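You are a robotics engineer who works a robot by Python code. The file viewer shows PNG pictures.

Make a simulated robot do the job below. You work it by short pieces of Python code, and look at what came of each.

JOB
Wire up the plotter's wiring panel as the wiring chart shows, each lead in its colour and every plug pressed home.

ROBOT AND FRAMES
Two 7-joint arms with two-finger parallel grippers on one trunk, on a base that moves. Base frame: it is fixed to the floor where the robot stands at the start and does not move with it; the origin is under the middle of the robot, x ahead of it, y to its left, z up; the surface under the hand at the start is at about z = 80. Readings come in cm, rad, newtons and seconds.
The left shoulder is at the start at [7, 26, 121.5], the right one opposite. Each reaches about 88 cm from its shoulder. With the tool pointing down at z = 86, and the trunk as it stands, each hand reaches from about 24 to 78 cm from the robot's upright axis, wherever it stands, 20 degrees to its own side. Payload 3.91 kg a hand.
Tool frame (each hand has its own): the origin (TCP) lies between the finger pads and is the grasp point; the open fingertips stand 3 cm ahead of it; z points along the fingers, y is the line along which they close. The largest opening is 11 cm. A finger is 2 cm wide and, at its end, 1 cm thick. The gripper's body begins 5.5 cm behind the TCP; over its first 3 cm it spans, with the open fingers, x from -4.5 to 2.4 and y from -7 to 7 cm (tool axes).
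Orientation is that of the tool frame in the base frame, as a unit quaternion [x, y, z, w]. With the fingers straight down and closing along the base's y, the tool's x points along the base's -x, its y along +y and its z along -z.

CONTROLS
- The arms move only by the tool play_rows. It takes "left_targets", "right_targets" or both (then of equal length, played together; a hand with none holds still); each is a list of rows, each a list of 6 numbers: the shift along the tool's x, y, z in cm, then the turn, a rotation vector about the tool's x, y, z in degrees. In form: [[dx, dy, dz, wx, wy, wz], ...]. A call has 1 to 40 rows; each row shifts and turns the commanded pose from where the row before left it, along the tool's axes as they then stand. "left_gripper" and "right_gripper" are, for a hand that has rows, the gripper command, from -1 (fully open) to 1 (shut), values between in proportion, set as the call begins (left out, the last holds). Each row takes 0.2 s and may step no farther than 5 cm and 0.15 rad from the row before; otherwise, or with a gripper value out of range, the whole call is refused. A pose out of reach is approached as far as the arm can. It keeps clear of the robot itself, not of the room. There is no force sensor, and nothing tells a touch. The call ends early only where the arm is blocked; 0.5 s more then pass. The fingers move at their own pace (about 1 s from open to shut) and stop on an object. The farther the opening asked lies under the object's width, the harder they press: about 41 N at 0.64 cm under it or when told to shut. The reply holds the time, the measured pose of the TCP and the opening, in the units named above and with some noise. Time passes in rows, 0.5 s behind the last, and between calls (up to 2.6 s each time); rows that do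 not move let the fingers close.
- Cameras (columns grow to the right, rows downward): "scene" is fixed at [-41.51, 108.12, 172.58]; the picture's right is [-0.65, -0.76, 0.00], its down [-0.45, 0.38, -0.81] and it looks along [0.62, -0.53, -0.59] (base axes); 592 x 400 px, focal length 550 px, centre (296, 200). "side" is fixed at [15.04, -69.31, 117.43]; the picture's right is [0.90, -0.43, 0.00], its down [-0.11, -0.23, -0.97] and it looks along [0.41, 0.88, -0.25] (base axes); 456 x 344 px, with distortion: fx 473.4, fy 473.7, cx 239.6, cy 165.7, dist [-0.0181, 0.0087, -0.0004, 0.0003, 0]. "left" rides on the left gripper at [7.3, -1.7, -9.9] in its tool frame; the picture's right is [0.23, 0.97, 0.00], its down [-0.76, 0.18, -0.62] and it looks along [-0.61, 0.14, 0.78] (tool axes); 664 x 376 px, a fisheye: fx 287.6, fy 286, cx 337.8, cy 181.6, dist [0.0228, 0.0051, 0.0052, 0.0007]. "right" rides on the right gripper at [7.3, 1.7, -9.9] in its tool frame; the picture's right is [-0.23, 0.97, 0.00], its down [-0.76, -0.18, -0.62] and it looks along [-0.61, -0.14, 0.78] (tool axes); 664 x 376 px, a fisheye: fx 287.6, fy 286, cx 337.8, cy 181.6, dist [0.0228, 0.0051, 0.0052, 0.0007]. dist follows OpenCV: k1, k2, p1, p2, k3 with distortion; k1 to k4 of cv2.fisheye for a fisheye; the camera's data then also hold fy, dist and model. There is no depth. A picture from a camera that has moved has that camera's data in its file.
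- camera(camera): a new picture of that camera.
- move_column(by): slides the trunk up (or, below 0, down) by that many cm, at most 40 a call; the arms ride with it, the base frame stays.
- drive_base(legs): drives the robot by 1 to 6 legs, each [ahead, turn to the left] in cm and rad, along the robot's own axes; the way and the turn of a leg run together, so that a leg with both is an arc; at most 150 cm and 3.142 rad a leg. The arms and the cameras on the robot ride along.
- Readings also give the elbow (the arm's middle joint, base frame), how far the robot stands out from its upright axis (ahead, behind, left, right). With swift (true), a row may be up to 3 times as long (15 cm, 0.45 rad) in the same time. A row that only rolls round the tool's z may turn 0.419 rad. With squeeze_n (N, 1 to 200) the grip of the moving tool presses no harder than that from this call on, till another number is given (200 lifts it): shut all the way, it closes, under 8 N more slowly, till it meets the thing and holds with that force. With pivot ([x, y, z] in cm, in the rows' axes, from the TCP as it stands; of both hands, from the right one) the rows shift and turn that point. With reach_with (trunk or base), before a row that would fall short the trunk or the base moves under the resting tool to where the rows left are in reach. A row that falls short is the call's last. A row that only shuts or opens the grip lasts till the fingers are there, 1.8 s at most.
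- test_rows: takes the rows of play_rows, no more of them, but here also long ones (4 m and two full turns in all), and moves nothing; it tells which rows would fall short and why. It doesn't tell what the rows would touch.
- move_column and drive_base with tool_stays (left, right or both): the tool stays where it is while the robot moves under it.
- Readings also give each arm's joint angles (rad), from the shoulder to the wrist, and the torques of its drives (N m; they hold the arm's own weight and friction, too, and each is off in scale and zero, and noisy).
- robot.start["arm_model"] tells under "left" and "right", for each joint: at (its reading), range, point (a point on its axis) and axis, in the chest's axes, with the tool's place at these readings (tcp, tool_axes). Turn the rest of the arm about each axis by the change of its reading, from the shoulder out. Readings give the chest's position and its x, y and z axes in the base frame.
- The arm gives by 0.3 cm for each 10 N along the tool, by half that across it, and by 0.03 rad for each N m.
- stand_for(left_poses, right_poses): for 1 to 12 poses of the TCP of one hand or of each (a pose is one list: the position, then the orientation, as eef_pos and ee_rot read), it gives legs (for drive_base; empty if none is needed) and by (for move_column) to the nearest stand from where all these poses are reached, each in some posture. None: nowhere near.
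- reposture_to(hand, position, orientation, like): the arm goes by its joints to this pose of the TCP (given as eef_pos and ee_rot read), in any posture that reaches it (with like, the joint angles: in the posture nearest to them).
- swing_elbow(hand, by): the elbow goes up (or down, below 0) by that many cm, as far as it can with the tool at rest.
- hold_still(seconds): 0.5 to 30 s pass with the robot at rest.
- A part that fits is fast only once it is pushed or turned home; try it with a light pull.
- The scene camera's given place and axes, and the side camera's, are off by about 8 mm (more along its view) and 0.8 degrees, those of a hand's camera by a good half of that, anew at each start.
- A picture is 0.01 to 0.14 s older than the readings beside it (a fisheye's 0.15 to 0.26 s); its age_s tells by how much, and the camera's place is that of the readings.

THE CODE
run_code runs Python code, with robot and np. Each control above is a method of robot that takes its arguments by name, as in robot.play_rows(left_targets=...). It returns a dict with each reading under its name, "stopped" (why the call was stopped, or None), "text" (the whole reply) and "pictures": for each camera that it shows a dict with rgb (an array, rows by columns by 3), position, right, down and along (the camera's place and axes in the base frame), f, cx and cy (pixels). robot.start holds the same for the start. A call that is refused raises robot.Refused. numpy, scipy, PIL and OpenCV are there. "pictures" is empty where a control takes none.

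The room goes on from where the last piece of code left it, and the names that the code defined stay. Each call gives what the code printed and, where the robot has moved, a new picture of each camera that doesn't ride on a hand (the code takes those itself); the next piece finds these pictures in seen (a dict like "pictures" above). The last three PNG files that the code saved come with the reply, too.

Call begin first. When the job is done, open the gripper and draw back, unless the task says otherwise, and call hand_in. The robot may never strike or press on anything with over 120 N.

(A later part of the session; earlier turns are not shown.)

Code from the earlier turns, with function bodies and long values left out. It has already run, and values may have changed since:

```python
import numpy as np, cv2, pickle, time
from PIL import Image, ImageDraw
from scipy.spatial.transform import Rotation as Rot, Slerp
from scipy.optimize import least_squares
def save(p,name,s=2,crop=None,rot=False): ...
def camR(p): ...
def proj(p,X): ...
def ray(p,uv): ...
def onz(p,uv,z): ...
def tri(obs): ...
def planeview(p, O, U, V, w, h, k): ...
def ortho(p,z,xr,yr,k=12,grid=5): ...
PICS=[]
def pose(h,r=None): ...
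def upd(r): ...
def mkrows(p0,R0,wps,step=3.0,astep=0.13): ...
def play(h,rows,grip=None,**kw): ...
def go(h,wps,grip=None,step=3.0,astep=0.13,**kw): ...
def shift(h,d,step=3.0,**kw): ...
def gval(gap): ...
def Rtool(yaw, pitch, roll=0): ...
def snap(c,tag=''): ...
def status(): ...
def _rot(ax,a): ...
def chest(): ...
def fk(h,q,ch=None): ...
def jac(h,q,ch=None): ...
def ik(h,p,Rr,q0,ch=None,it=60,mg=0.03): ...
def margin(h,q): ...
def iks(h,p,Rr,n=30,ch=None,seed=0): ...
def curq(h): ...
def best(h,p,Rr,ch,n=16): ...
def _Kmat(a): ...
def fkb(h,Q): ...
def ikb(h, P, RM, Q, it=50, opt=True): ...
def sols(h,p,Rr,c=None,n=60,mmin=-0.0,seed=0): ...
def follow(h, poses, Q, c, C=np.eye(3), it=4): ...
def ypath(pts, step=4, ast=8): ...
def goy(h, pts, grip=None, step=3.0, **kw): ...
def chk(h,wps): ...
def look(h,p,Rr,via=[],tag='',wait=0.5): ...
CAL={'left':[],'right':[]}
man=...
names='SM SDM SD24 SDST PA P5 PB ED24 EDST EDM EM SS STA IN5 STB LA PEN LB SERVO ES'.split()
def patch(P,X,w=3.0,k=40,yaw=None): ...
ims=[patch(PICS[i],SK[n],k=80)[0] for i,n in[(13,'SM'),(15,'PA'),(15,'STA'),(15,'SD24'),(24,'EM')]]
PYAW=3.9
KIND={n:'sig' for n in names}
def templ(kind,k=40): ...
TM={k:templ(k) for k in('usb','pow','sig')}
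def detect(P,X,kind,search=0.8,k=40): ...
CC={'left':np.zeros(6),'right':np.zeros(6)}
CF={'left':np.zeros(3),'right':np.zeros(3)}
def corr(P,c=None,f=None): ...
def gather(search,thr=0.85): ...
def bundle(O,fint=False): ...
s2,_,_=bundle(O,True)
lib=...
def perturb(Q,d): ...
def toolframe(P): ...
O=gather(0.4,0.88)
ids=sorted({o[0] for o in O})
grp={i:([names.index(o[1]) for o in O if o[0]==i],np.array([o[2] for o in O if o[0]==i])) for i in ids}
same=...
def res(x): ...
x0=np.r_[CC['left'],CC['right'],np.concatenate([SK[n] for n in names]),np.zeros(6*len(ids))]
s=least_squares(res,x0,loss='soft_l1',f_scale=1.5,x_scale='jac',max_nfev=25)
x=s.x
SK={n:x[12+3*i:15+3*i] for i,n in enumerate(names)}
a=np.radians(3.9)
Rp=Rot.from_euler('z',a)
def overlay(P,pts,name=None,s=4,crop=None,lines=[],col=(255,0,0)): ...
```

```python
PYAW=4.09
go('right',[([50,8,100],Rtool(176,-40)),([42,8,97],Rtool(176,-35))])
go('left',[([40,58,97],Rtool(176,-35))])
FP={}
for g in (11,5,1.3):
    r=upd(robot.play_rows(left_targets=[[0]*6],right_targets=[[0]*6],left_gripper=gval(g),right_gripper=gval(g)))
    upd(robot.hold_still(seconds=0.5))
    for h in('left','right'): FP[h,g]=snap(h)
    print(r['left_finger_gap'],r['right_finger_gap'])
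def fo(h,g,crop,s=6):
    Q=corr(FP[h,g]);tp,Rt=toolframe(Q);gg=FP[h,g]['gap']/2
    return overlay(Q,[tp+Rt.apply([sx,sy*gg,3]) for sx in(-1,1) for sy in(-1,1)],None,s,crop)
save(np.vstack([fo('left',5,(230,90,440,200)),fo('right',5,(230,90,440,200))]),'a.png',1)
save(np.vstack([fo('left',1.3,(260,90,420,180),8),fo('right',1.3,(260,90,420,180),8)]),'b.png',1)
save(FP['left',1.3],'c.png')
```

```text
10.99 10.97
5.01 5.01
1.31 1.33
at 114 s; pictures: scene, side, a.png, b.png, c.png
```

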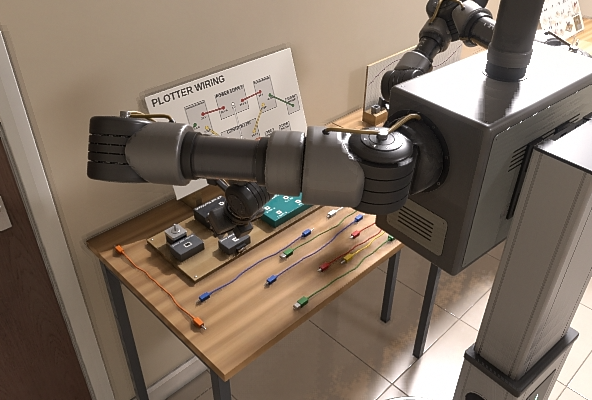

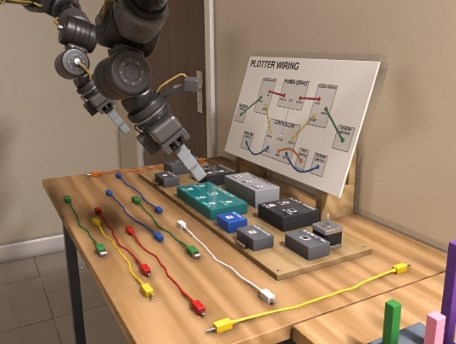

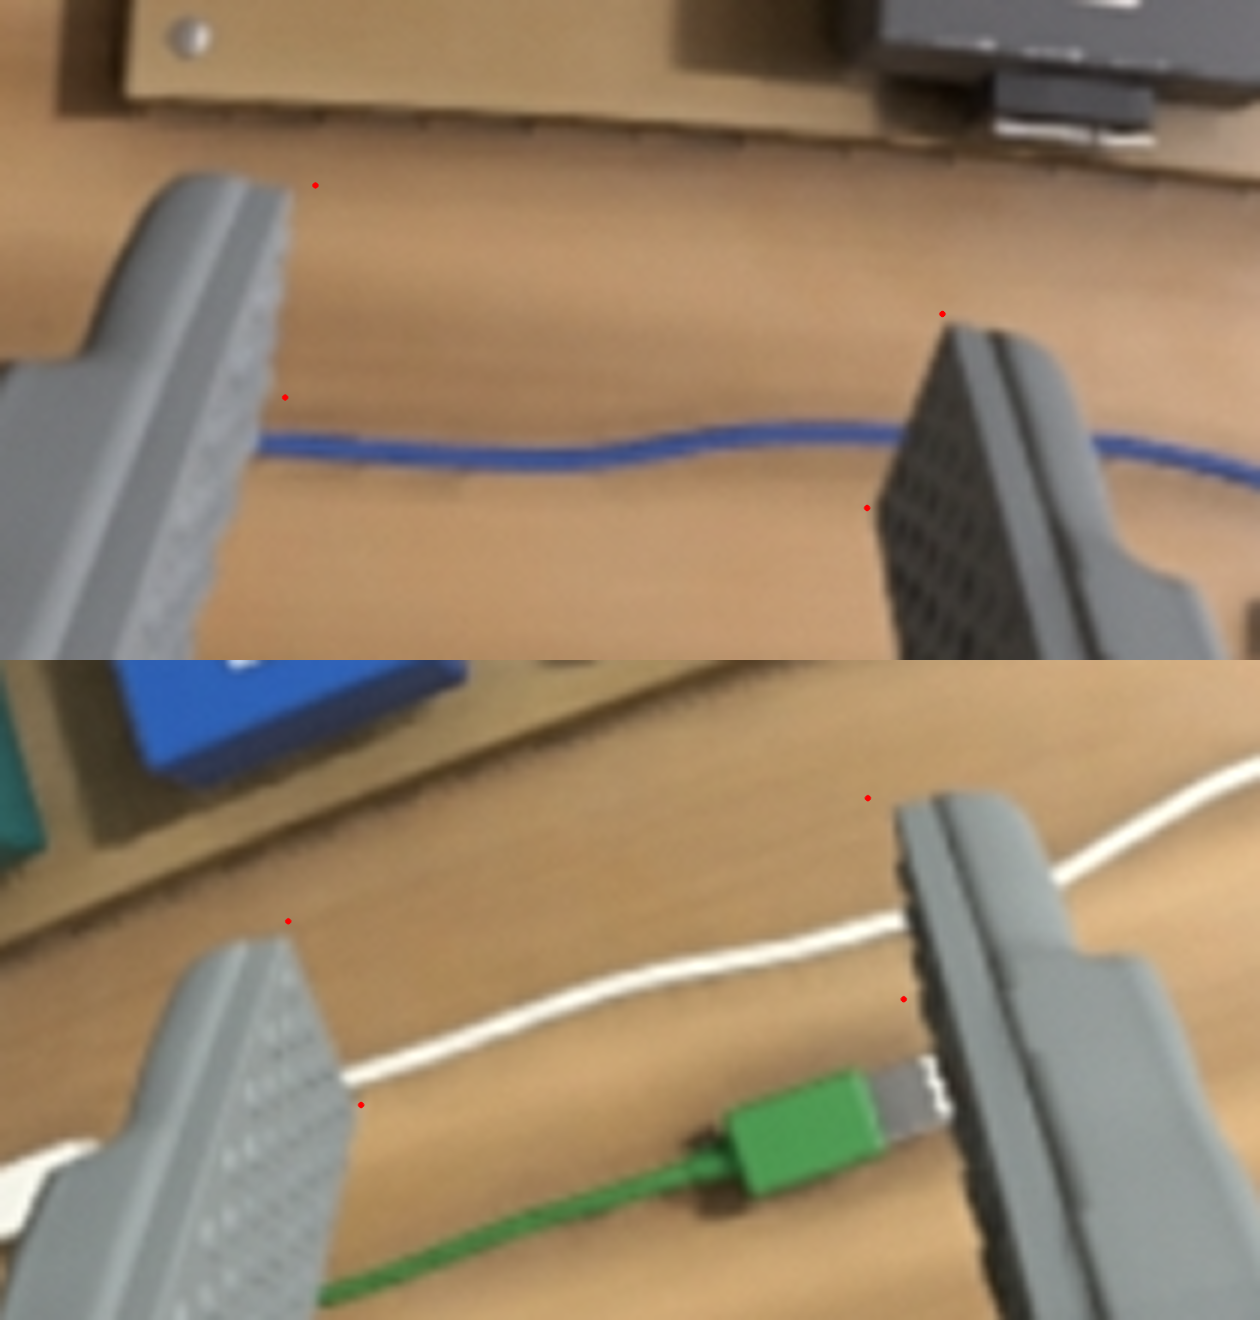

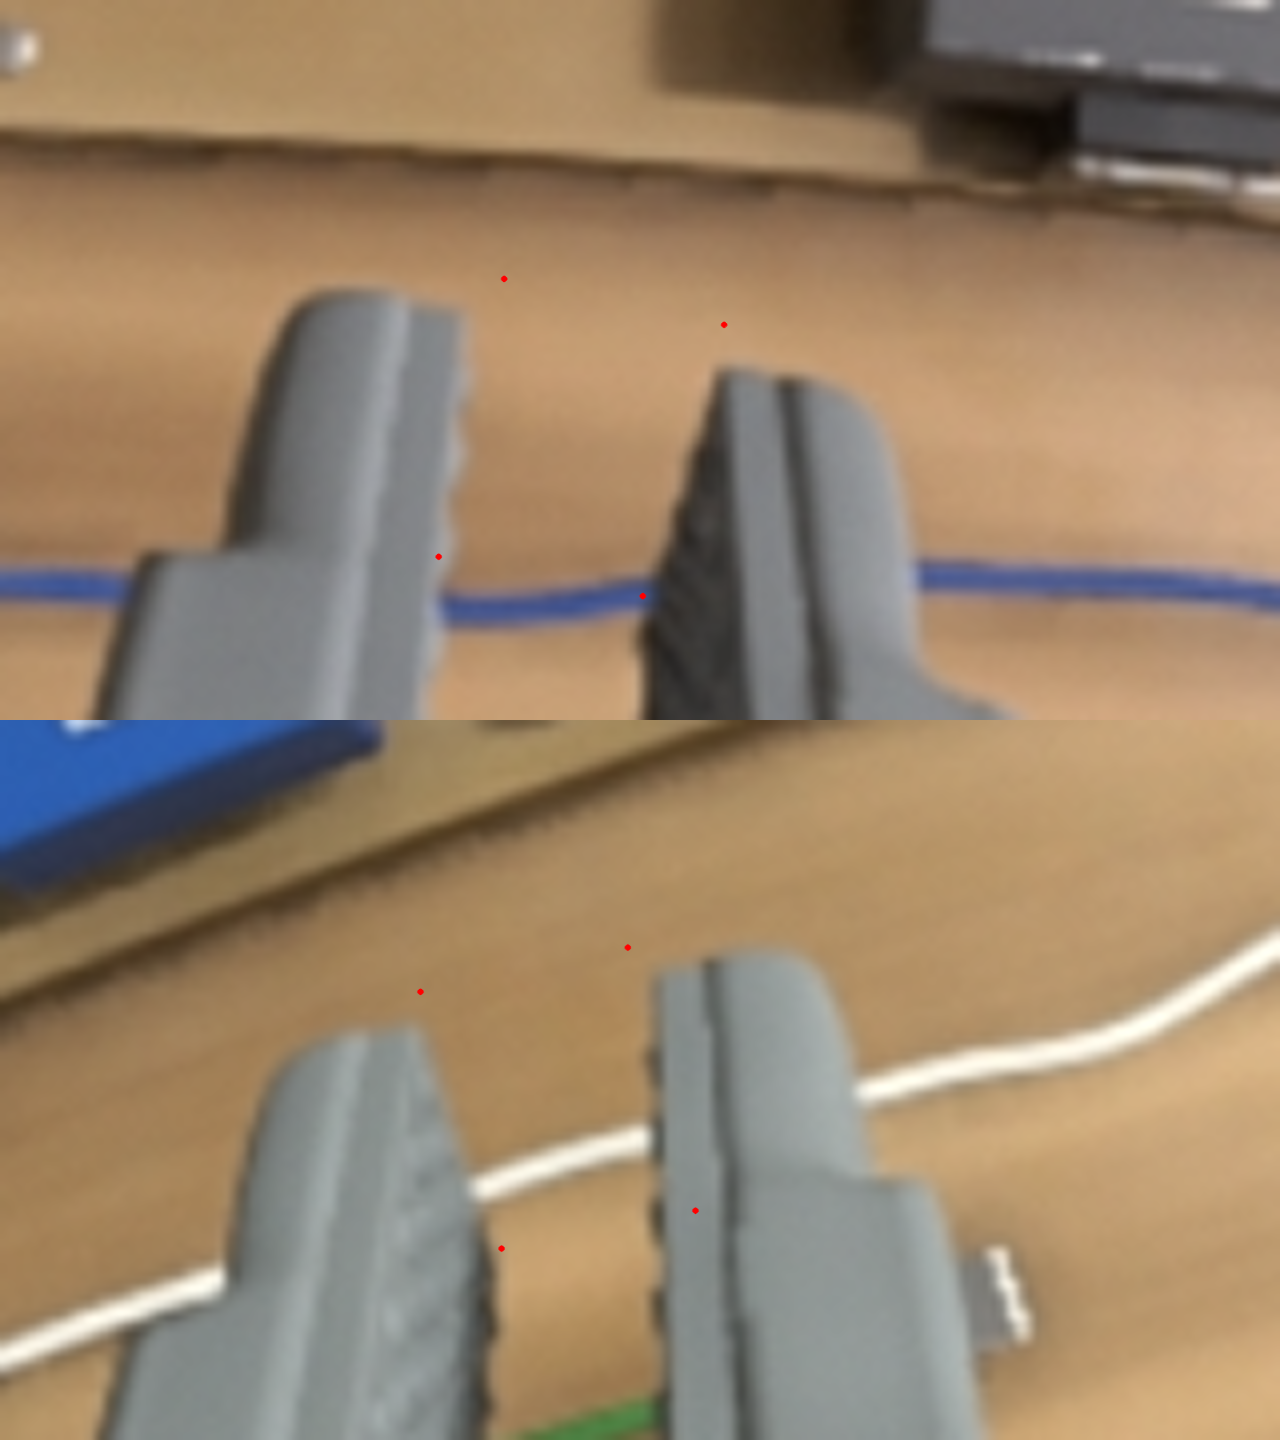

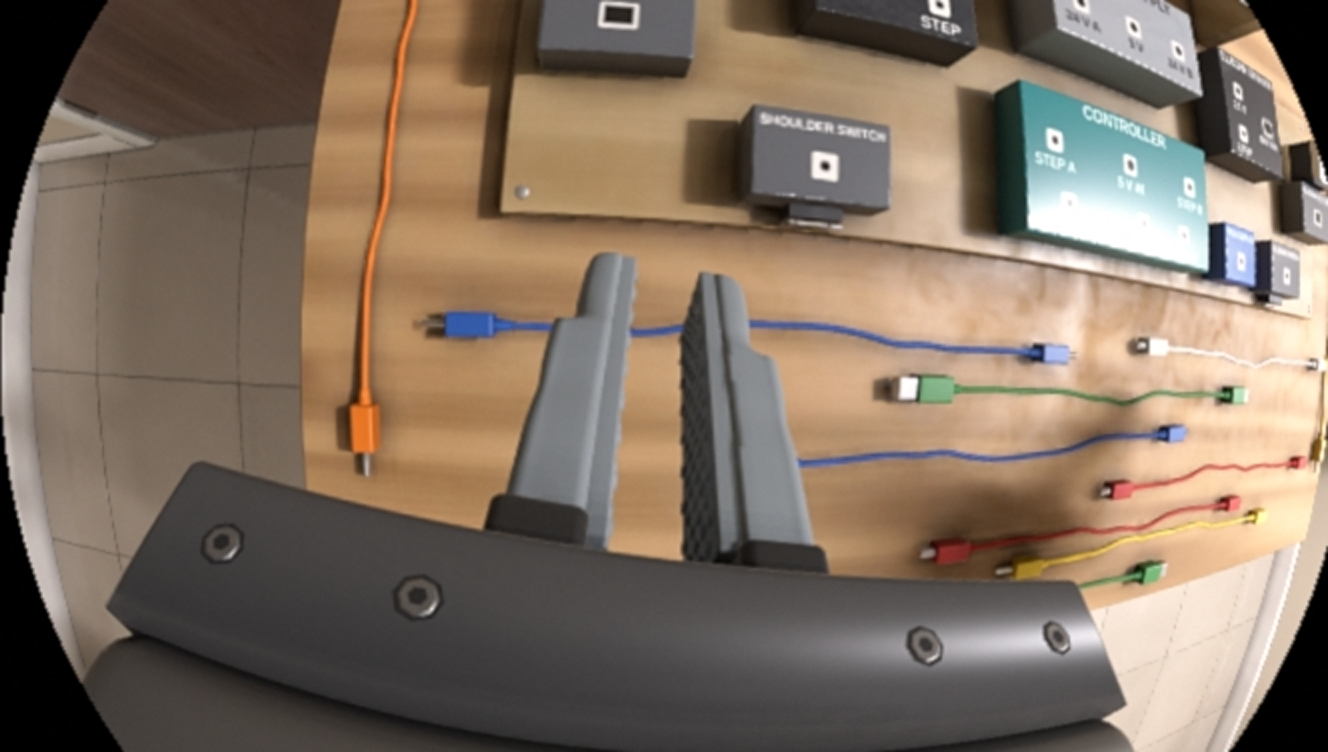

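```python
for P in CAL['left']+[FP['left',g] for g in(11,5,1.3)]+CAL['right'][:4]+[FP['right',g] for g in(11,5,1.3)]:
    Rt=Rot.from_quat(P['tq']);print(P['id'],Rt.inv().apply(P['position']-P['tp']),np.degrees((Rt.inv()*Rot.from_matrix(camR(P))).as_rotvec()),P['tp'],P['position'])
```

```text
13 [ 7.145 -1.757 -9.88 ] [-32.51  -25.749  73.816] [54.78 55.05 94.01] [ 53.93  56.83 106.17]
14 [ 7.381 -1.816 -9.837] [-32.481 -25.716  73.756] [58.06 45.98 92.03] [ 56.52  48.92 104.01]
15 [ 7.241 -1.61  -9.811] [-32.66  -25.823  73.674] [56.06 36.15 93.22] [ 57.53  37.64 105.34]
16 [ 7.466 -1.652 -9.829] [-32.464 -25.998  73.753] [58.03 27.91 99.93] [ 56.54  29.72 112.16]
17 [ 7.18  -1.684 -9.828] [-32.455 -25.761  73.852] [52.04 42.04 91.99] [ 54.59  44.75 103.7 ]
18 [ 7.507 -1.609 -9.891] [-32.438 -25.899  73.712] [53.75 29.76 92.83] [ 57.38  36.57 102.69]
19 [ 7.337 -1.615 -9.989] [-32.433 -25.805  73.6  ] [54.12 36.17 92.19] [52.47 47.91 96.15]
20 [ 7.316 -1.571 -9.782] [-32.494 -25.773  73.715] [53.92 48.11 91.17] [52.3  58.29 97.91]
21 [ 7.375 -1.842 -9.834] [-32.717 -25.749  73.749] [55.13 23.8  91.86] [ 54.11  26.11 104.03]
22 [ 7.458 -1.474 -9.842] [-32.72  -25.75   73.873] [55.72 16.31 94.07] [ 55.97  17.91 106.4 ]
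23 [ 7.394 -1.628 -9.907] [-32.418 -25.786  73.879] [57.31 39.91 90.8 ] [ 55.06  41.72 102.93]
35 [ 7.43  -1.615 -9.792] [-32.45  -25.76   73.752] [40.02 57.81 97.09] [ 40.77  59.42 109.36]
37 [ 7.331 -1.721 -9.799] [-32.511 -25.721  73.666] [39.98 57.85 97.05] [ 40.6   59.51 109.28]
39 [ 7.184 -1.737 -9.923] [-32.479 -25.666  73.582] [40.08 57.76 97.16] [ 40.51  59.45 109.41]
24 [ 7.539  1.695 -9.895] [-27.481 -34.753  98.57 ] [57.14  2.08 94.05] [ 56.57   0.41 106.48]
25 [ 7.398  1.611 -9.746] [-27.525 -34.503  98.771] [58.93 11.95 91.97] [ 57.17   9.28 103.89]
26 [ 7.287  1.537 -9.778] [-27.483 -34.535  98.846] [56.94 21.98 93.18] [ 58.19  20.36 105.3 ]
27 [ 7.444  1.673 -9.894] [-27.447 -34.435  98.832] [57.93 30.27 99.93] [ 56.33  28.61 112.21]
36 [ 7.317  1.773 -9.877] [-27.507 -34.541  98.721] [42.24  8.05 96.97] [ 42.46   6.28 109.26]
38 [ 7.319  1.772 -9.863] [-27.533 -34.561  98.714] [42.28  8.06 96.94] [ 42.51   6.29 109.22]
40 [ 7.242  1.717 -9.88 ] [-27.601 -34.53   98.694] [42.3   8.06 96.92] [ 42.46   6.35 109.17]
at 114 s; pictures: none, as the robot has not moved
```

```python
lib = r'''
def localise(Q,search=0.6,use=None,thr=0.86,sp=0.3,sr=0.006,maxd=45,verbose=False):
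    Q0=Q;d=np.zeros(6);obs=[]
    for s_ in(search,0.25):
        obs=[]
        for n in (use or names):
            v=SK[n]-Q['position'];dist=np.linalg.norm(v)
            if dist>maxd or -v[2]/dist<0.25: continue
            r=detect(Q,SK[n],KIND[n],s_)
            if r and r[1]>thr: obs.append((n,r[0],r[1]))
        if not obs: break
        X=np.array([SK[o[0]] for o in obs]);U=np.array([o[1] for o in obs])
        f=lambda d:np.r_[(proj(perturb(Q0,d),X)-U).ravel()/0.08,d[:3]/sp,d[3:]/sr]
        s=least_squares(f,d,loss='soft_l1' if s_>0.3 else 'cauchy',f_scale=2.0,x_scale=[1,1,1,.05,.05,.05]);d=s.x;Q=perturb(Q0,d)
    Q=dict(Q);Q['nobs']=len(obs);Q['d']=d
    if obs:
        e=np.linalg.norm(proj(Q,X)-U,axis=1);Q['err']=e;Q['used']=[o[0] for o in obs]
        if verbose: print(Q['cam'],len(obs),'err',np.round(np.sort(e)[::-1][:3],2),'shift',d[:3],'turn',np.degrees(d[3:]))
    elif verbose: print(Q['cam'],'no sockets seen')
    return Q
'''
open('lib8.py','w').write(lib); exec(lib)
LOC={}
for h in('left','right'):
    A=[];B=[];E=[]
    for P in CAL[h]+[FP[h,g] for g in(11,5,1.3)]:
        Q=localise(corr(P));LOC[P['id']]=Q;Rt=Rot.from_quat(P['tq'])
        a=Rt.inv().apply(Q['position']-P['tp']);b=Rt.inv()*Rot.from_matrix(camR(Q))
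        print(P['id'],Q['nobs'],Q['position'],a,np.degrees(b.as_rotvec()),Q['d'][:3]);A.append(a);B.append(b.as_rotvec());E.append(Q['d'][:3])
    print(np.mean(A,0),np.std(A,0),np.degrees(np.std(B,0)),np.std(E,0))
```

```text
13 7 [ 54.643  56.495 105.315] [ 7.144 -1.424 -8.766] [-32.566 -25.566  73.74 ] [0.168 0.    0.025]
14 10 [ 56.852  48.236 103.235] [ 7.192 -1.387 -8.858] [-32.481 -25.535  73.759] [-0.104 -0.051 -0.004]
15 15 [ 57.874  37.311 104.377] [ 7.077 -1.307 -8.794] [-32.645 -25.705  73.643] [-0.016  0.032 -0.001]
16 13 [ 57.151  29.319 111.322] [ 7.328 -1.298 -8.784] [-32.428 -25.753  73.658] [ 0.019 -0.026 -0.005]
17 9 [ 54.943  44.625 102.729] [ 7.114 -1.443 -8.818] [-32.578 -25.614  73.631] [0.033 0.109 0.043]
18 9 [ 57.536  36.24  101.649] [ 7.36  -1.28  -8.849] [-32.485 -25.789  73.593] [-0.001  0.    -0.016]
19 3 [52.776 47.15  95.386] [ 7.154 -1.312 -8.927] [-32.665 -25.538  73.57 ] [-0.028 -0.052 -0.008]
20 4 [52.68  57.788 97.034] [ 7.137 -1.195 -8.787] [-32.531 -25.615  73.584] [ 0.044 -0.021  0.041]
21 15 [ 54.482  25.538 103.178] [ 7.157 -1.428 -8.848] [-32.713 -25.558  73.816] [-0.099 -0.047 -0.022]
22 10 [ 56.28   17.387 105.486] [ 7.279 -1.179 -8.8  ] [-32.721 -25.67   73.733] [ 0.01   0.042 -0.034]
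23 9 [ 55.708  41.411 102.163] [ 7.275 -1.367 -8.897] [-32.539 -25.615  73.729] [0.011 0.07  0.03 ]
35 3 [ 41.204  59.088 108.417] [ 7.276 -1.318 -8.756] [-32.506 -25.584  73.626] [ 0.001  0.035 -0.014]
37 3 [ 41.116  59.096 108.351] [ 7.255 -1.344 -8.725] [-32.496 -25.551  73.565] [ 0.08  -0.05  -0.001]
39 3 [ 41.076  59.015 108.419] [ 7.115 -1.343 -8.77 ] [-32.471 -25.531  73.578] [ 0.129 -0.071 -0.063]
[ 7.204 -1.33  -8.813] [0.086 0.076 0.055] [0.09  0.08  0.079] [0.072 0.051 0.028]
24 7 [ 56.428   0.105 106.387] [ 7.372  2.001 -9.912] [-27.628 -34.674  98.522] [-0.068 -0.012 -0.03 ]
25 9 [ 57.132   8.894 103.822] [ 7.219  1.943 -9.857] [-27.583 -34.505  98.805] [-0.109 -0.096  0.008]
26 13 [ 58.062  20.075 105.343] [ 7.217  1.831 -9.869] [-27.721 -34.517  98.735] [-0.024  0.     0.094]
27 10 [ 56.23   28.295 112.039] [ 7.252  1.987 -9.843] [-27.615 -34.479  98.805] [-0.033 -0.022 -0.102]
28 11 [ 55.515  12.779 103.675] [ 7.234  1.85  -9.902] [-27.763 -34.459  98.656] [ 0.031  0.012 -0.068]
29 9 [ 57.127  19.482 102.829] [ 7.175  1.842 -9.902] [-27.805 -34.484  98.735] [ 0.073 -0.073  0.01 ]
30 8 [52.127 10.468 95.98 ] [ 7.07   2.072 -9.942] [-27.611 -34.505  98.837] [-0.04   0.067  0.017]
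31 5 [52.978 -0.228 97.681] [ 7.072  1.979 -9.835] [-27.609 -34.357  98.837] [ 0.001 -0.05  -0.051]
32 15 [ 53.427  29.85  103.897] [ 7.252  1.958 -9.807] [-27.52  -34.592  98.756] [ 0.034  0.06  -0.006]
33 11 [ 56.161  38.956 106.395] [ 7.229  1.919 -9.86 ] [-27.558 -34.491  98.643] [0.045 0.002 0.03 ]
34 9 [ 55.6    15.312 102.965] [ 7.295  1.876 -9.818] [-27.755 -34.567  98.671] [-0.047  0.02  -0.042]
36 9 [ 42.364   6.066 109.27 ] [ 7.256  1.993 -9.93 ] [-27.677 -34.488  98.68 ] [0.002 0.073 0.066]
38 9 [ 42.402   6.09  109.243] [ 7.255  1.979 -9.935] [-27.709 -34.499  98.669] [-0.01   0.087  0.079]
40 9 [ 42.419   6.091 109.225] [ 7.254  1.978 -9.939] [-27.727 -34.498  98.672] [0.057 0.028 0.111]
[ 7.225  1.943 -9.882] [0.076 0.068 0.045] [0.083 0.069 0.085] [0.049 0.053 0.061]
at 114 s; pictures: none, as the robot has not moved
```

```python
MT={}
for h in('left','right'):
    Ps=CAL[h]
    A=[Rot.from_quat(P['tq']).inv().apply(LOC[P['id']]['position']-P['tp']) for P in Ps]
    B=Rot.concatenate([Rot.from_quat(P['tq']).inv()*Rot.from_matrix(camR(LOC[P['id']])) for P in Ps]).mean()
    MT[h]=(np.mean(A,0),B);print(MT[h][0],np.degrees(B.as_rotvec()))
def tcam(h,dp=np.zeros(3)):
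    P=dict(FP[h,11]);P['position']=MT[h][0]+dp;P['right'],P['down'],P['along']=MT[h][1].as_matrix().T;return P
cv=lambda U,o,s:(np.array(U)+0.5)/s-0.5+o
FO=[('left',11,-1,1,cv((290,153),(120,60),3)),('left',11,1,1,cv((972,289),(120,60),3)),('left',11,1,-1,cv((924,372),(120,60),3)),
('left',5,-1,1,cv((290,190),(230,90),6)),('left',5,1,1,cv((950,322),(230,90),6)),('left',5,1,-1,cv((876,512),(230,90),6)),
('left',1.3,-1,1,cv((465,315),(260,90),8)),('left',1.3,1,1,cv((722,370),(260,90),8)),
('right',11,-1,1,cv((328,265),(120,60),3)),('right',11,-1,-1,cv((364,345),(120,60),3)),('right',11,1,1,cv((953,132),(120,60),3)),
('right',5,-1,1,cv((288,276),(230,90),6)),('right',5,-1,-1,cv((356,445),(230,90),6)),('right',5,1,1,cv((895,146),(230,90),6)),
('right',1.3,-1,1,cv((415,306),(260,90),8)),('right',1.3,1,1,cv((657,252),(260,90),8))]
def res(x):
    out=[]
    for h,g,sy,sx,uv in FO:
        out.append((proj(tcam(h,x[3:6] if h=='left' else x[6:9]),[sx*x[0],sy*(g/2+x[1]),x[2]])-uv)/0.4)
    return np.r_[np.concatenate(out),x[3:]/0.08]
s=least_squares(res,[1,0.1,2.9,0,0,0,0,0,0]);print(s.x,s.fun[:-6]*0.4)
```

```text
[ 7.201 -1.329 -8.83 ] [-32.578 -25.632  73.678]
[ 7.217  1.933 -9.868] [-27.652 -34.512  98.727]
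[ 0.946  0.123  2.927 -0.019  0.004  0.064  0.056  0.062 -0.064] [-0.405  0.093 -1.111  0.268  0.236  0.706  0.164  0.048 -0.022  0.246  0.346 -0.781  0.045 -0.152  0.615 -0.405 -1.3   -0.307  0.351 -0.409 -0.089  0.196
  0.127 -0.211  0.309  0.453 -0.167  0.17   0.484 -0.188  0.209  0.221]
at 114 s; pictures: none, as the robot has not moved
```

```python
MT['left']=(MT['left'][0]+s.x[3:6],MT['left'][1]);MT['right']=(MT['right'][0]+s.x[6:9],MT['right'][1])
lib = r'''
def guess(P):
    # camera pose from both readings, with the fitted mount
    Q=corr(P);h=P['cam'];Rt=Rot.from_quat(P['tq'])
    p2=P['tp']+Rt.apply(MT[h][0]);R2=Rt*MT[h][1]
    Q['position']=(Q['position']+p2)/2;Rm=Rot.concatenate([Rot.from_matrix(camR(Q)),R2]).mean().as_matrix()
    Q['right'],Q['down'],Q['along']=Rm.T
    A,b=P.get('WB',WB)
    Q['position']=A.apply(Q['position'])+b;Q['right'],Q['down'],Q['along']=(A.as_matrix()@Rm).T
    return Q
WB=(Rot.identity(),np.zeros(3))   # readings -> panel world
def toolof(Q):
    h=Q['cam'];Rt=Rot.from_matrix(camR(Q))*MT[h][1].inv();return Q['position']-Rt.apply(MT[h][0]),Rt
def see(h,wait=0.5,verbose=True,**kw):
    if wait: upd(robot.hold_still(seconds=wait))
    P=snap(h);P['WB']=WB;P['q']=curq(h);Q=localise(guess(P),verbose=verbose,**kw);LOC[P['id']]=Q;return Q
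def move(h,p,Rr,via=[],grip=None,step=3.0):
    p=np.array(p,float);t=chk(h,via+[(p,Rr)])
    if not t.startswith('every row'): raise Exception('NOT OK '+t)
    return go(h,via+[(p,Rr)],grip,step=step)
'''
open('lib9.py','w').write(lib); exec(lib)
SV=[]
move('right',[41,-2,97],Rtool(184,-40),grip=-1);SV.append(see('right'))
move('right',[38,14,97],Rtool(184,-40));SV.append(see('right'))
move('right',[42,-8,100],Rtool(184,-35))
move('left',[41,54,97],Rtool(184,-40),grip=-1);SV.append(see('left'))
move('left',[38,40,97],Rtool(184,-40));SV.append(see('left'))
move('left',[40,27,96],Rtool(176,-40));SV.append(see('left'))
def sweep(A,B,xr,yr,zs):
    out=[]
    for z in zs:
        a=ortho(A,z,xr,yr,15,0).astype(np.float32).mean(2);b=ortho(B,z,xr,yr,15,0).astype(np.float32).mean(2)
        a-=cv2.GaussianBlur(a,(0,0),8);b-=cv2.GaussianBlur(b,(0,0),8)
        out.append((a*b).sum()/np.sqrt((a*a).sum()*(b*b).sum()))
    return zs[np.argmax(out)],max(out)
save(ortho(SV[1],80.7,(22,52),(-5,35),30),'a.png',1)
save(ortho(SV[3],80.7,(22,52),(20,60),30),'b.png',1)
save(SV[4],'c.png')
```

```text
right 6 err [0.01 0.01 0.01] shift [0.061 0.141 0.08 ] turn [0.016 0.014 0.138]
right 8 err [0.06 0.06 0.06] shift [-0.012  0.041  0.095] turn [ 0.075 -0.074  0.065]
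left 7 err [0.05 0.04 0.03] shift [ 0.163 -0.03   0.001] turn [ 0.052  0.063 -0.02 ]
left 8 err [0.22 0.08 0.07] shift [0.104 0.03  0.011] turn [ 0.045 -0.036 -0.1  ]
left 9 err [0.22 0.17 0.15] shift [0.123 0.134 0.117] turn [ 0.032  0.066 -0.023]
at 127 s; pictures: scene, side, a.png, b.png, c.png
```

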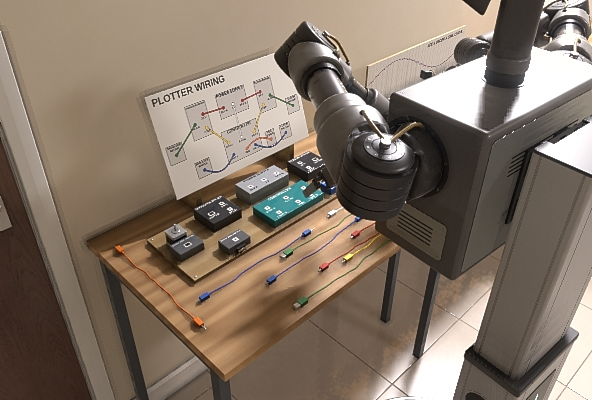

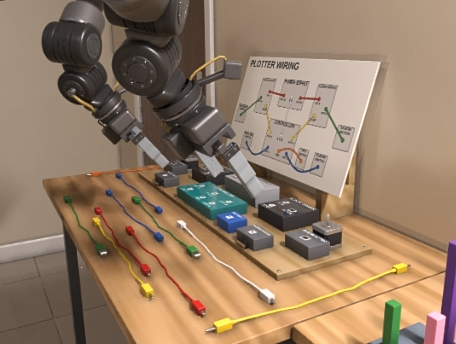

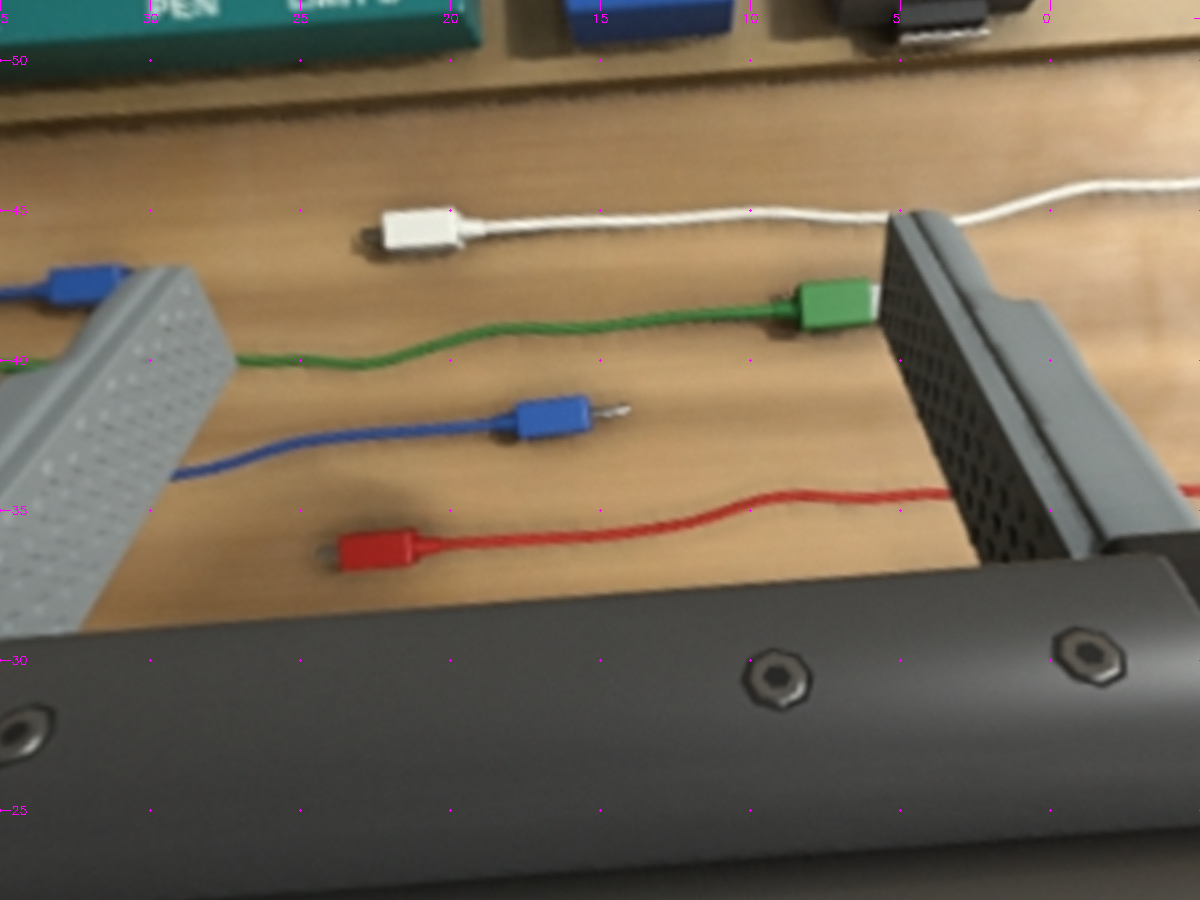

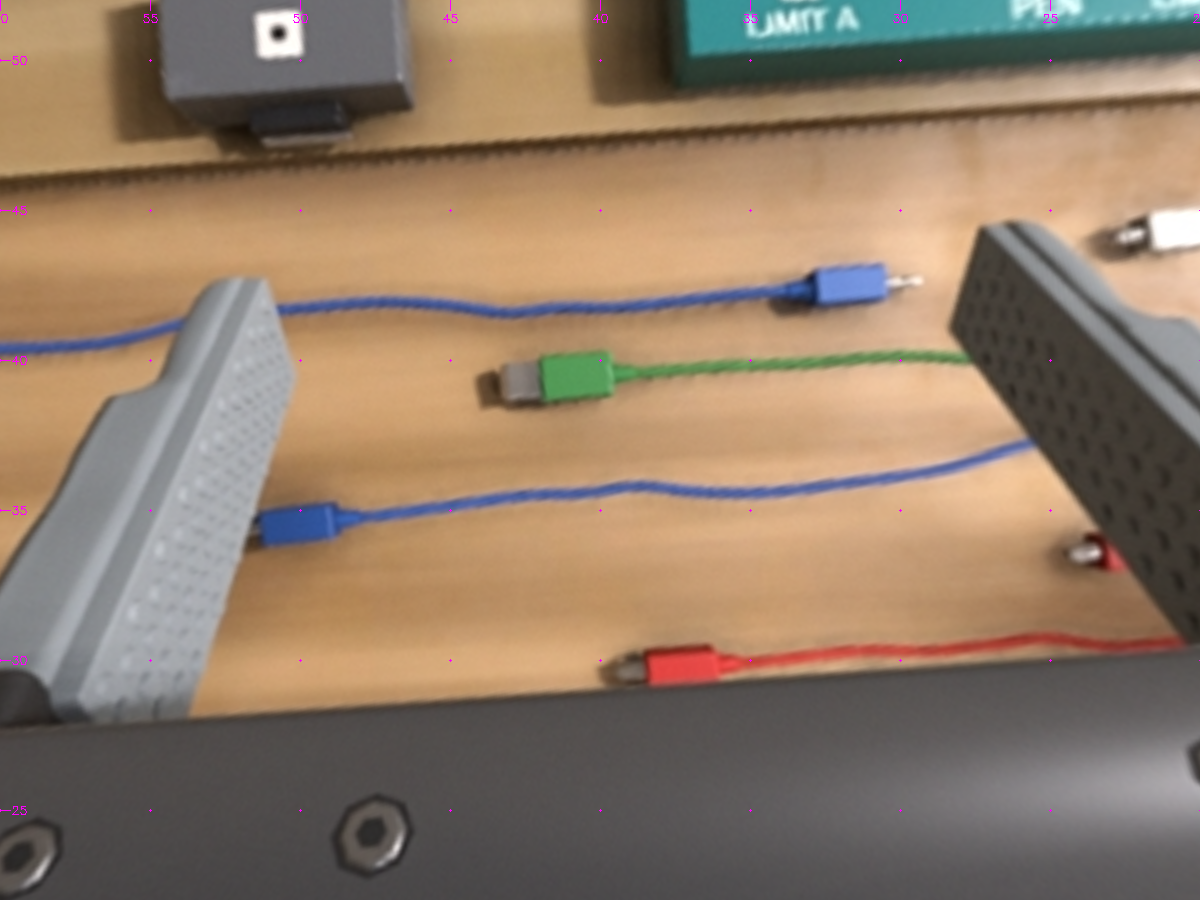

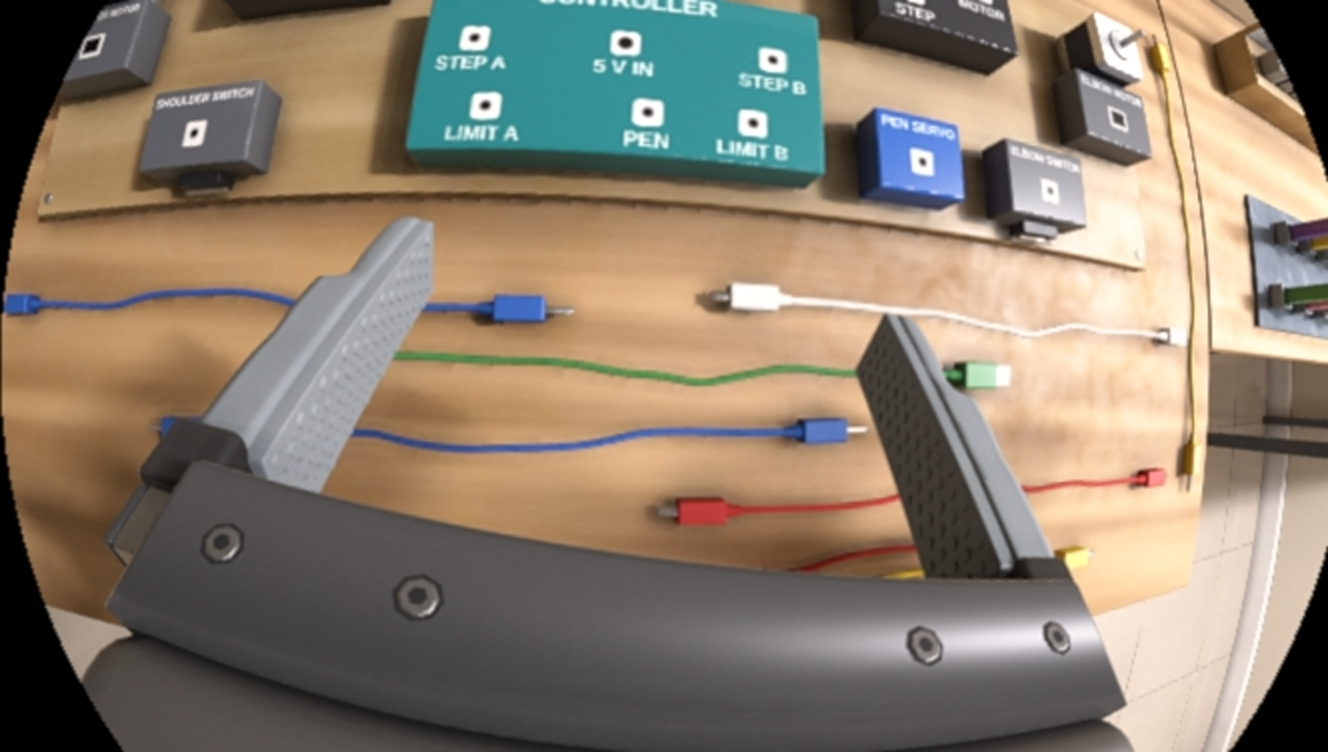

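```python
zs=np.arange(79.3,82,0.03)
for a,b,xr,yr in[(1,4,(45.3,47.3),(10,18)),(3,4,(43.5,46),(30,38)),(3,4,(36.5,38.7),(26,30)),(1,4,(34,36),(9,18)),(1,4,(43.7,45.7),(9,18)),(3,4,(39,41),(28,36)),(1,3,(39.5,41.5),(16,24))]:
    print(a,b,xr,yr,sweep(SV[a],SV[b],xr,yr,zs))
def zoom(Q,X,r=22,s=9,lines=[],pts=[]):
    u=proj(Q,np.array(X,float)).round().astype(int);x0=int(np.clip(u[0]-r,0,Q['rgb'].shape[1]-2*r));y0=int(np.clip(u[1]-r,0,Q['rgb'].shape[0]-2*r))
    return overlay(Q,pts,None,s,(x0,y0,x0+2*r,y0+2*r),lines,col=(0,255,255))
def boxlines(c,Rm,d):
    C=np.array([[i,j,k] for i in(-1,1) for j in(-1,1) for k in(-1,1)])*np.array(d)/2;W=c+C@Rm.T
    return [(W[a],W[b]) for a in range(8) for b in range(a) if (C[a]!=C[b]).sum()==1]
rows=[]
for X,vs in(([42.6,31.6,80.6],[SV[3],SV[4],LOC[19]]),([33.7,22.4,80.6],[SV[1],SV[4],LOC[19]]),([39.5,40.8,80.6],[SV[3],SV[2],LOC[30]])):
    rows.append(np.hstack([zoom(Q,X) for Q in vs]))
save(np.vstack(rows),'a.png',1)
```

```text
1 4 (45.3, 47.3) (10, 18) (np.float64(79.3), np.float32(0.3395292))
3 4 (43.5, 46) (30, 38) (np.float64(79.57000000000001), np.float32(0.4900526))
3 4 (36.5, 38.7) (26, 30) (np.float64(79.57000000000001), np.float32(0.90716976))
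1 4 (34, 36) (9, 18) (np.float64(80.32000000000004), np.float32(0.5209454))
1 4 (43.7, 45.7) (9, 18) (np.float64(80.65000000000005), np.float32(0.78983223))
3 4 (39, 41) (28, 36) (np.float64(80.23000000000003), np.float32(0.9562313))
1 3 (39.5, 41.5) (16, 24) (np.float64(80.92000000000006), np.float32(0.3442555))
at 127 s; pictures: a.png
```

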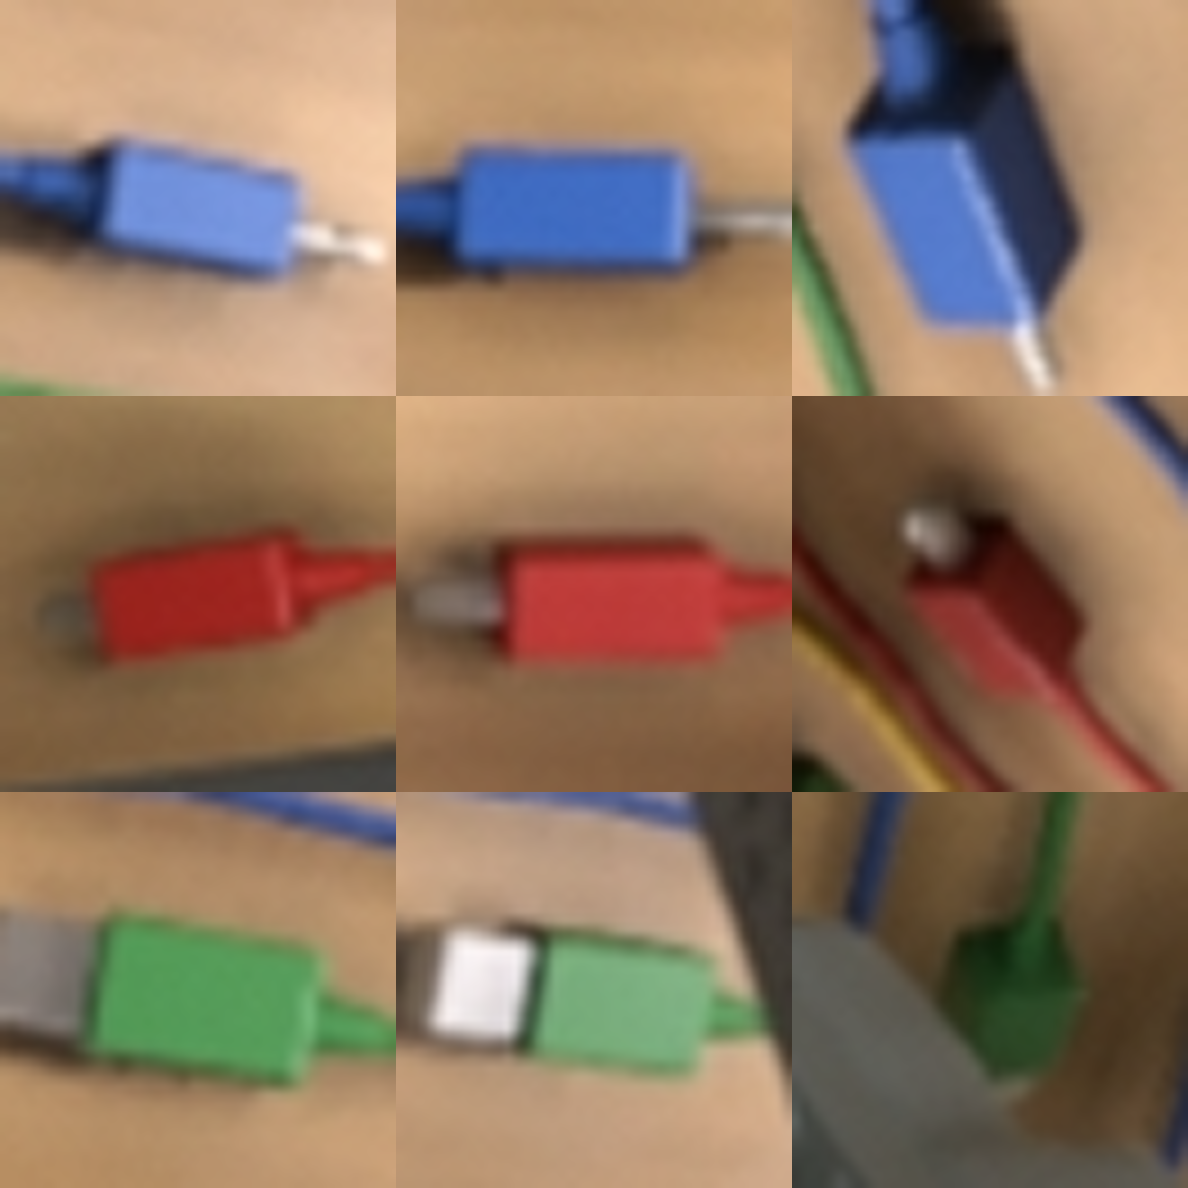

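```python
lib = r'''
from scipy.ndimage import map_coordinates
from scipy.spatial import ConvexHull
def colmask(c,col):
    c=np.asarray(c,float);r,g,b=c[...,0],c[...,1],c[...,2];m=c.max(-1)+8
    if col=='red': return ((r-g)/m>0.36)&((g-b)/m<0.12)&(r>40)
    if col=='blue': return ((b-r)/m>0.22)&((b-g)/m>0.1)
    if col=='green': return ((g-r)/m>0.12)&((g-b)/m>0.16)
    if col=='yellow': return ((g-b)/m>0.40)&((r-g)/m<0.27)
    if col=='orange': return ((r-b)/m>0.64)&((r-g)/m>0.36)&((g-b)/m>0.14)
    if col=='white': return ((c.max(-1)-c.min(-1))/m<0.17)&(m>140)
CS=np.array([[i,j,k] for i in(-1,1) for j in(-1,1) for k in(-1,1)],float)
DIM={'sig':np.array([2.4,1.2,1.2]),'pow':np.array([2.4,1.2,1.2]),'usb':np.array([2.4,1.6,1.2])}
CK={'red':'pow','white':'pow','green':'usb','blue':'sig','yellow':'sig','orange':'sig'}
def fingerboxes(tp,Rt,gap):
    out=[]
    for s in(-1,1):
        out.append((tp+Rt.apply([0,s*(gap/2+0.55),1.5]),Rt.as_matrix(),np.array([2.1,1.16,3.05])))
        out.append((tp+Rt.apply([0,s*(gap/2+0.95),-2.6]),Rt.as_matrix(),np.array([2.15,1.96,6.2])))
    out.append((tp+Rt.apply([-1,0,-7]),Rt.as_matrix(),np.array([7,14,3.2])))
    return out
def hits(C,X,box):
    c,Rm,d=box;o=(C-c)@Rm;v=(X-C)@Rm;v=np.where(abs(v)<1e-9,1e-9,v)
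    t1=(-d/2-o)/v;t2=(d/2-o)/v;tn=np.minimum(t1,t2).max(-1);tf=np.maximum(t1,t2).min(-1)
    return (tn<tf)&(tn<0.999)&(tf>0)
def sil(Q,c,Rm,d,sp=0.12):
    C=(Q['position']-c)@Rm;vis={(a,s):s*C[a]>d[a]/2 for a in range(3) for s in(-1,1)};out=[]
    for a in range(3):
        b,e=[i for i in range(3) if i!=a]
        for sb in(-1,1):
            for se in(-1,1):
                if vis[b,sb]!=vis[e,se]:
                    n=max(2,int((d[a]-0.4)/sp)+1)
                    for t in np.linspace(-1,1,n)*(1-0.4/d[a]):
                        u=np.zeros(3);u[a]=t;u[b]=sb;u[e]=se;out.append((u,a))
    return np.array([o[0] for o in out]),np.array([o[1] for o in out])
def samp(Q,uv):
    if 'f32' not in Q: Q['f32']=Q['rgb'].astype(np.float32)
    return np.stack([map_coordinates(Q['f32'][...,k],[uv[...,1],uv[...,0]],order=1,mode='nearest') for k in range(3)],-1)
def edgepts(Q,c,Rm,d,col,occ=[],w=3.0):
    U,ax=sil(Q,c,Rm,d);X=c+(U*d/2)@Rm.T;uv=proj(Q,X);t=proj(Q,X+Rm.T[ax]*0.05)-uv;t/=np.linalg.norm(t,axis=1,keepdims=True)+1e-9
    n=np.stack([t[:,1],-t[:,0]],1);n*=np.sign(((uv-proj(Q,c))*n).sum(1))[:,None]
    ok=(uv[:,0]>4)&(uv[:,0]<Q['rgb'].shape[1]-4)&(uv[:,1]>4)&(uv[:,1]<Q['rgb'].shape[0]-4)
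    dist=np.linalg.norm(X-Q['position'],axis=1)[:,None]
    for o in(-2,0,1.2):
        Y=Q['position']+ray(Q,uv+n*o)*(dist-0.05)
        for b in occ: ok&=~hits(Q['position'],Y,b)
    s=np.arange(-w,w+0.01,0.25);pr=samp(Q,uv[:,None]+n[:,None]*s[None,:,None])
    ci=pr[:,:3].mean(1);co=pr[:,-3:].mean(1);ok&=colmask(ci,col)&~colmask(co,col)
    dv=ci-co;nn=np.linalg.norm(dv,axis=1);ok&=nn>22
    a=((pr-co[:,None])*dv[:,None]).sum(-1)/(nn[:,None]**2+1e-9)
    off=np.zeros(len(U))
    for i in np.where(ok)[0]:
        k=np.where((a[i,:-1]>=0.5)&(a[i,1:]<0.5))[0]
        if len(k)!=1: ok[i]=False;continue
        k=k[0];off[i]=s[k]+0.25*(a[i,k]-0.5)/(a[i,k]-a[i,k+1])
    return U[ok],(uv+n*off[:,None])[ok],n[ok]
def fitbox(views,c,Rr,d,col,sp=(1,1,1),sr=(.2,.2,.2),sd=1e-4,it=4,verbose=True):
    # views: (Q,occluders); priors in the plug's own axes (x: pin, y: width, z: top)
    c0,R0,d0=np.array(c,float),Rr,np.array(d,float);x=np.zeros(9)
    un=lambda x:(c0+R0.apply(x[:3]),(R0*Rot.from_rotvec(x[3:6])).as_matrix(),d0+x[6:])
    for k in range(it):
        E=[edgepts(Q,*un(x),col,occ,w=(5 if k==0 else 3.5 if k==1 else 2.75)) for Q,occ in views]
        def f(x):
            c,Rm,d=un(x)
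            return np.concatenate([((proj(Q,c+(U*d/2)@Rm.T)-uv)*n).sum(1)/0.4 for (Q,_),(U,uv,n) in zip(views,E) if len(U)]+[x[:3]/sp,x[3:6]/sr,x[6:]/sd])
        s=least_squares(f,x,loss='soft_l1' if k<2 else 'cauchy',f_scale=1.0,x_scale='jac');x=s.x
    c,Rm,d=un(x)
    try: sg=np.sqrt(np.diag(np.linalg.inv(s.jac.T@s.jac)))
    except Exception: sg=np.zeros(9)
    if verbose: print('fit n',[len(e[0]) for e in E],'med %.2f'%(np.median(np.abs(s.fun[:-9]))*0.4 if len(s.fun)>9 else -1),'dpos',x[:3],'drot',np.degrees(x[3:6]).round(1),'sig',sg[:3],np.degrees(sg[3:6]).round(1))
    return c,Rot.from_matrix(Rm),d,E
PIN={'sig':1.3,'pow':1.1,'usb':1.2}
def showfit(views,c,Rr,d,col,E=None,r=34,s=6):
    ims=[]
    for k,(Q,_) in enumerate(views):
        L=boxlines(c,Rr.as_matrix(),d)+[(c+Rr.apply([d[0]/2,0,0]),c+Rr.apply([d[0]/2+PIN[CK[col]],0,0]))]
        ims.append(zoom(Q,c,r,s,L))
    return np.hstack(ims)
'''
open('lib10.py','w').write(lib); exec(lib)
rows=[]
for X,yaw,col,vs in(([42.6,31.65,80.6],-86,'blue',[SV[3],SV[4],LOC[19],LOC[30]]),([33.7,22.4,80.6],93,'red',[SV[1],SV[4],LOC[19]]),([39.5,40.8,80.6],93,'green',[SV[3],SV[2],LOC[20]])):
    views=[(Q,fingerboxes(*toolof(Q),Q['gap'])) for Q in vs]
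    c,Rr,d,E=fitbox(views,X,Rot.from_euler('z',yaw,degrees=True),DIM[CK[col]],col,sr=(.003,.003,.2),sd=0.5,it=6);print(c,d,Rr.as_euler('zyx',degrees=True))
    rows.append(showfit(views[:3],c,Rr,d,col))
save(np.vstack(rows),'a.png',1)
```

```text
fit n [53, 54, 52, 52] med 0.20 dpos [-0.192 -0.112  0.143] drot [ 0.   0.  -0.1] sig [0.011 0.005 0.009] [0.2 0.2 0.4]
[42.475 31.833 80.743] [2.283 1.077 1.128] [-86.099  -0.005   0.02 ]
fit n [31, 51, 46] med 0.12 dpos [-0.127 -0.003  0.085] drot [-0.  -0.   1.4] sig [0.015 0.008 0.013] [0.2 0.2 0.6]
[33.71  22.273 80.685] [2.169 1.113 1.191] [94.432 -0.002  0.01 ]
fit n [55, 42, 46] med 0.15 dpos [-0.     0.064  0.159] drot [0.  0.1 1.9] sig [0.015 0.007 0.012] [0.2 0.2 0.5]
[39.437 40.796 80.759] [2.373 1.548 1.024] [94.928  0.    -0.054]
at 127 s; pictures: a.png
```

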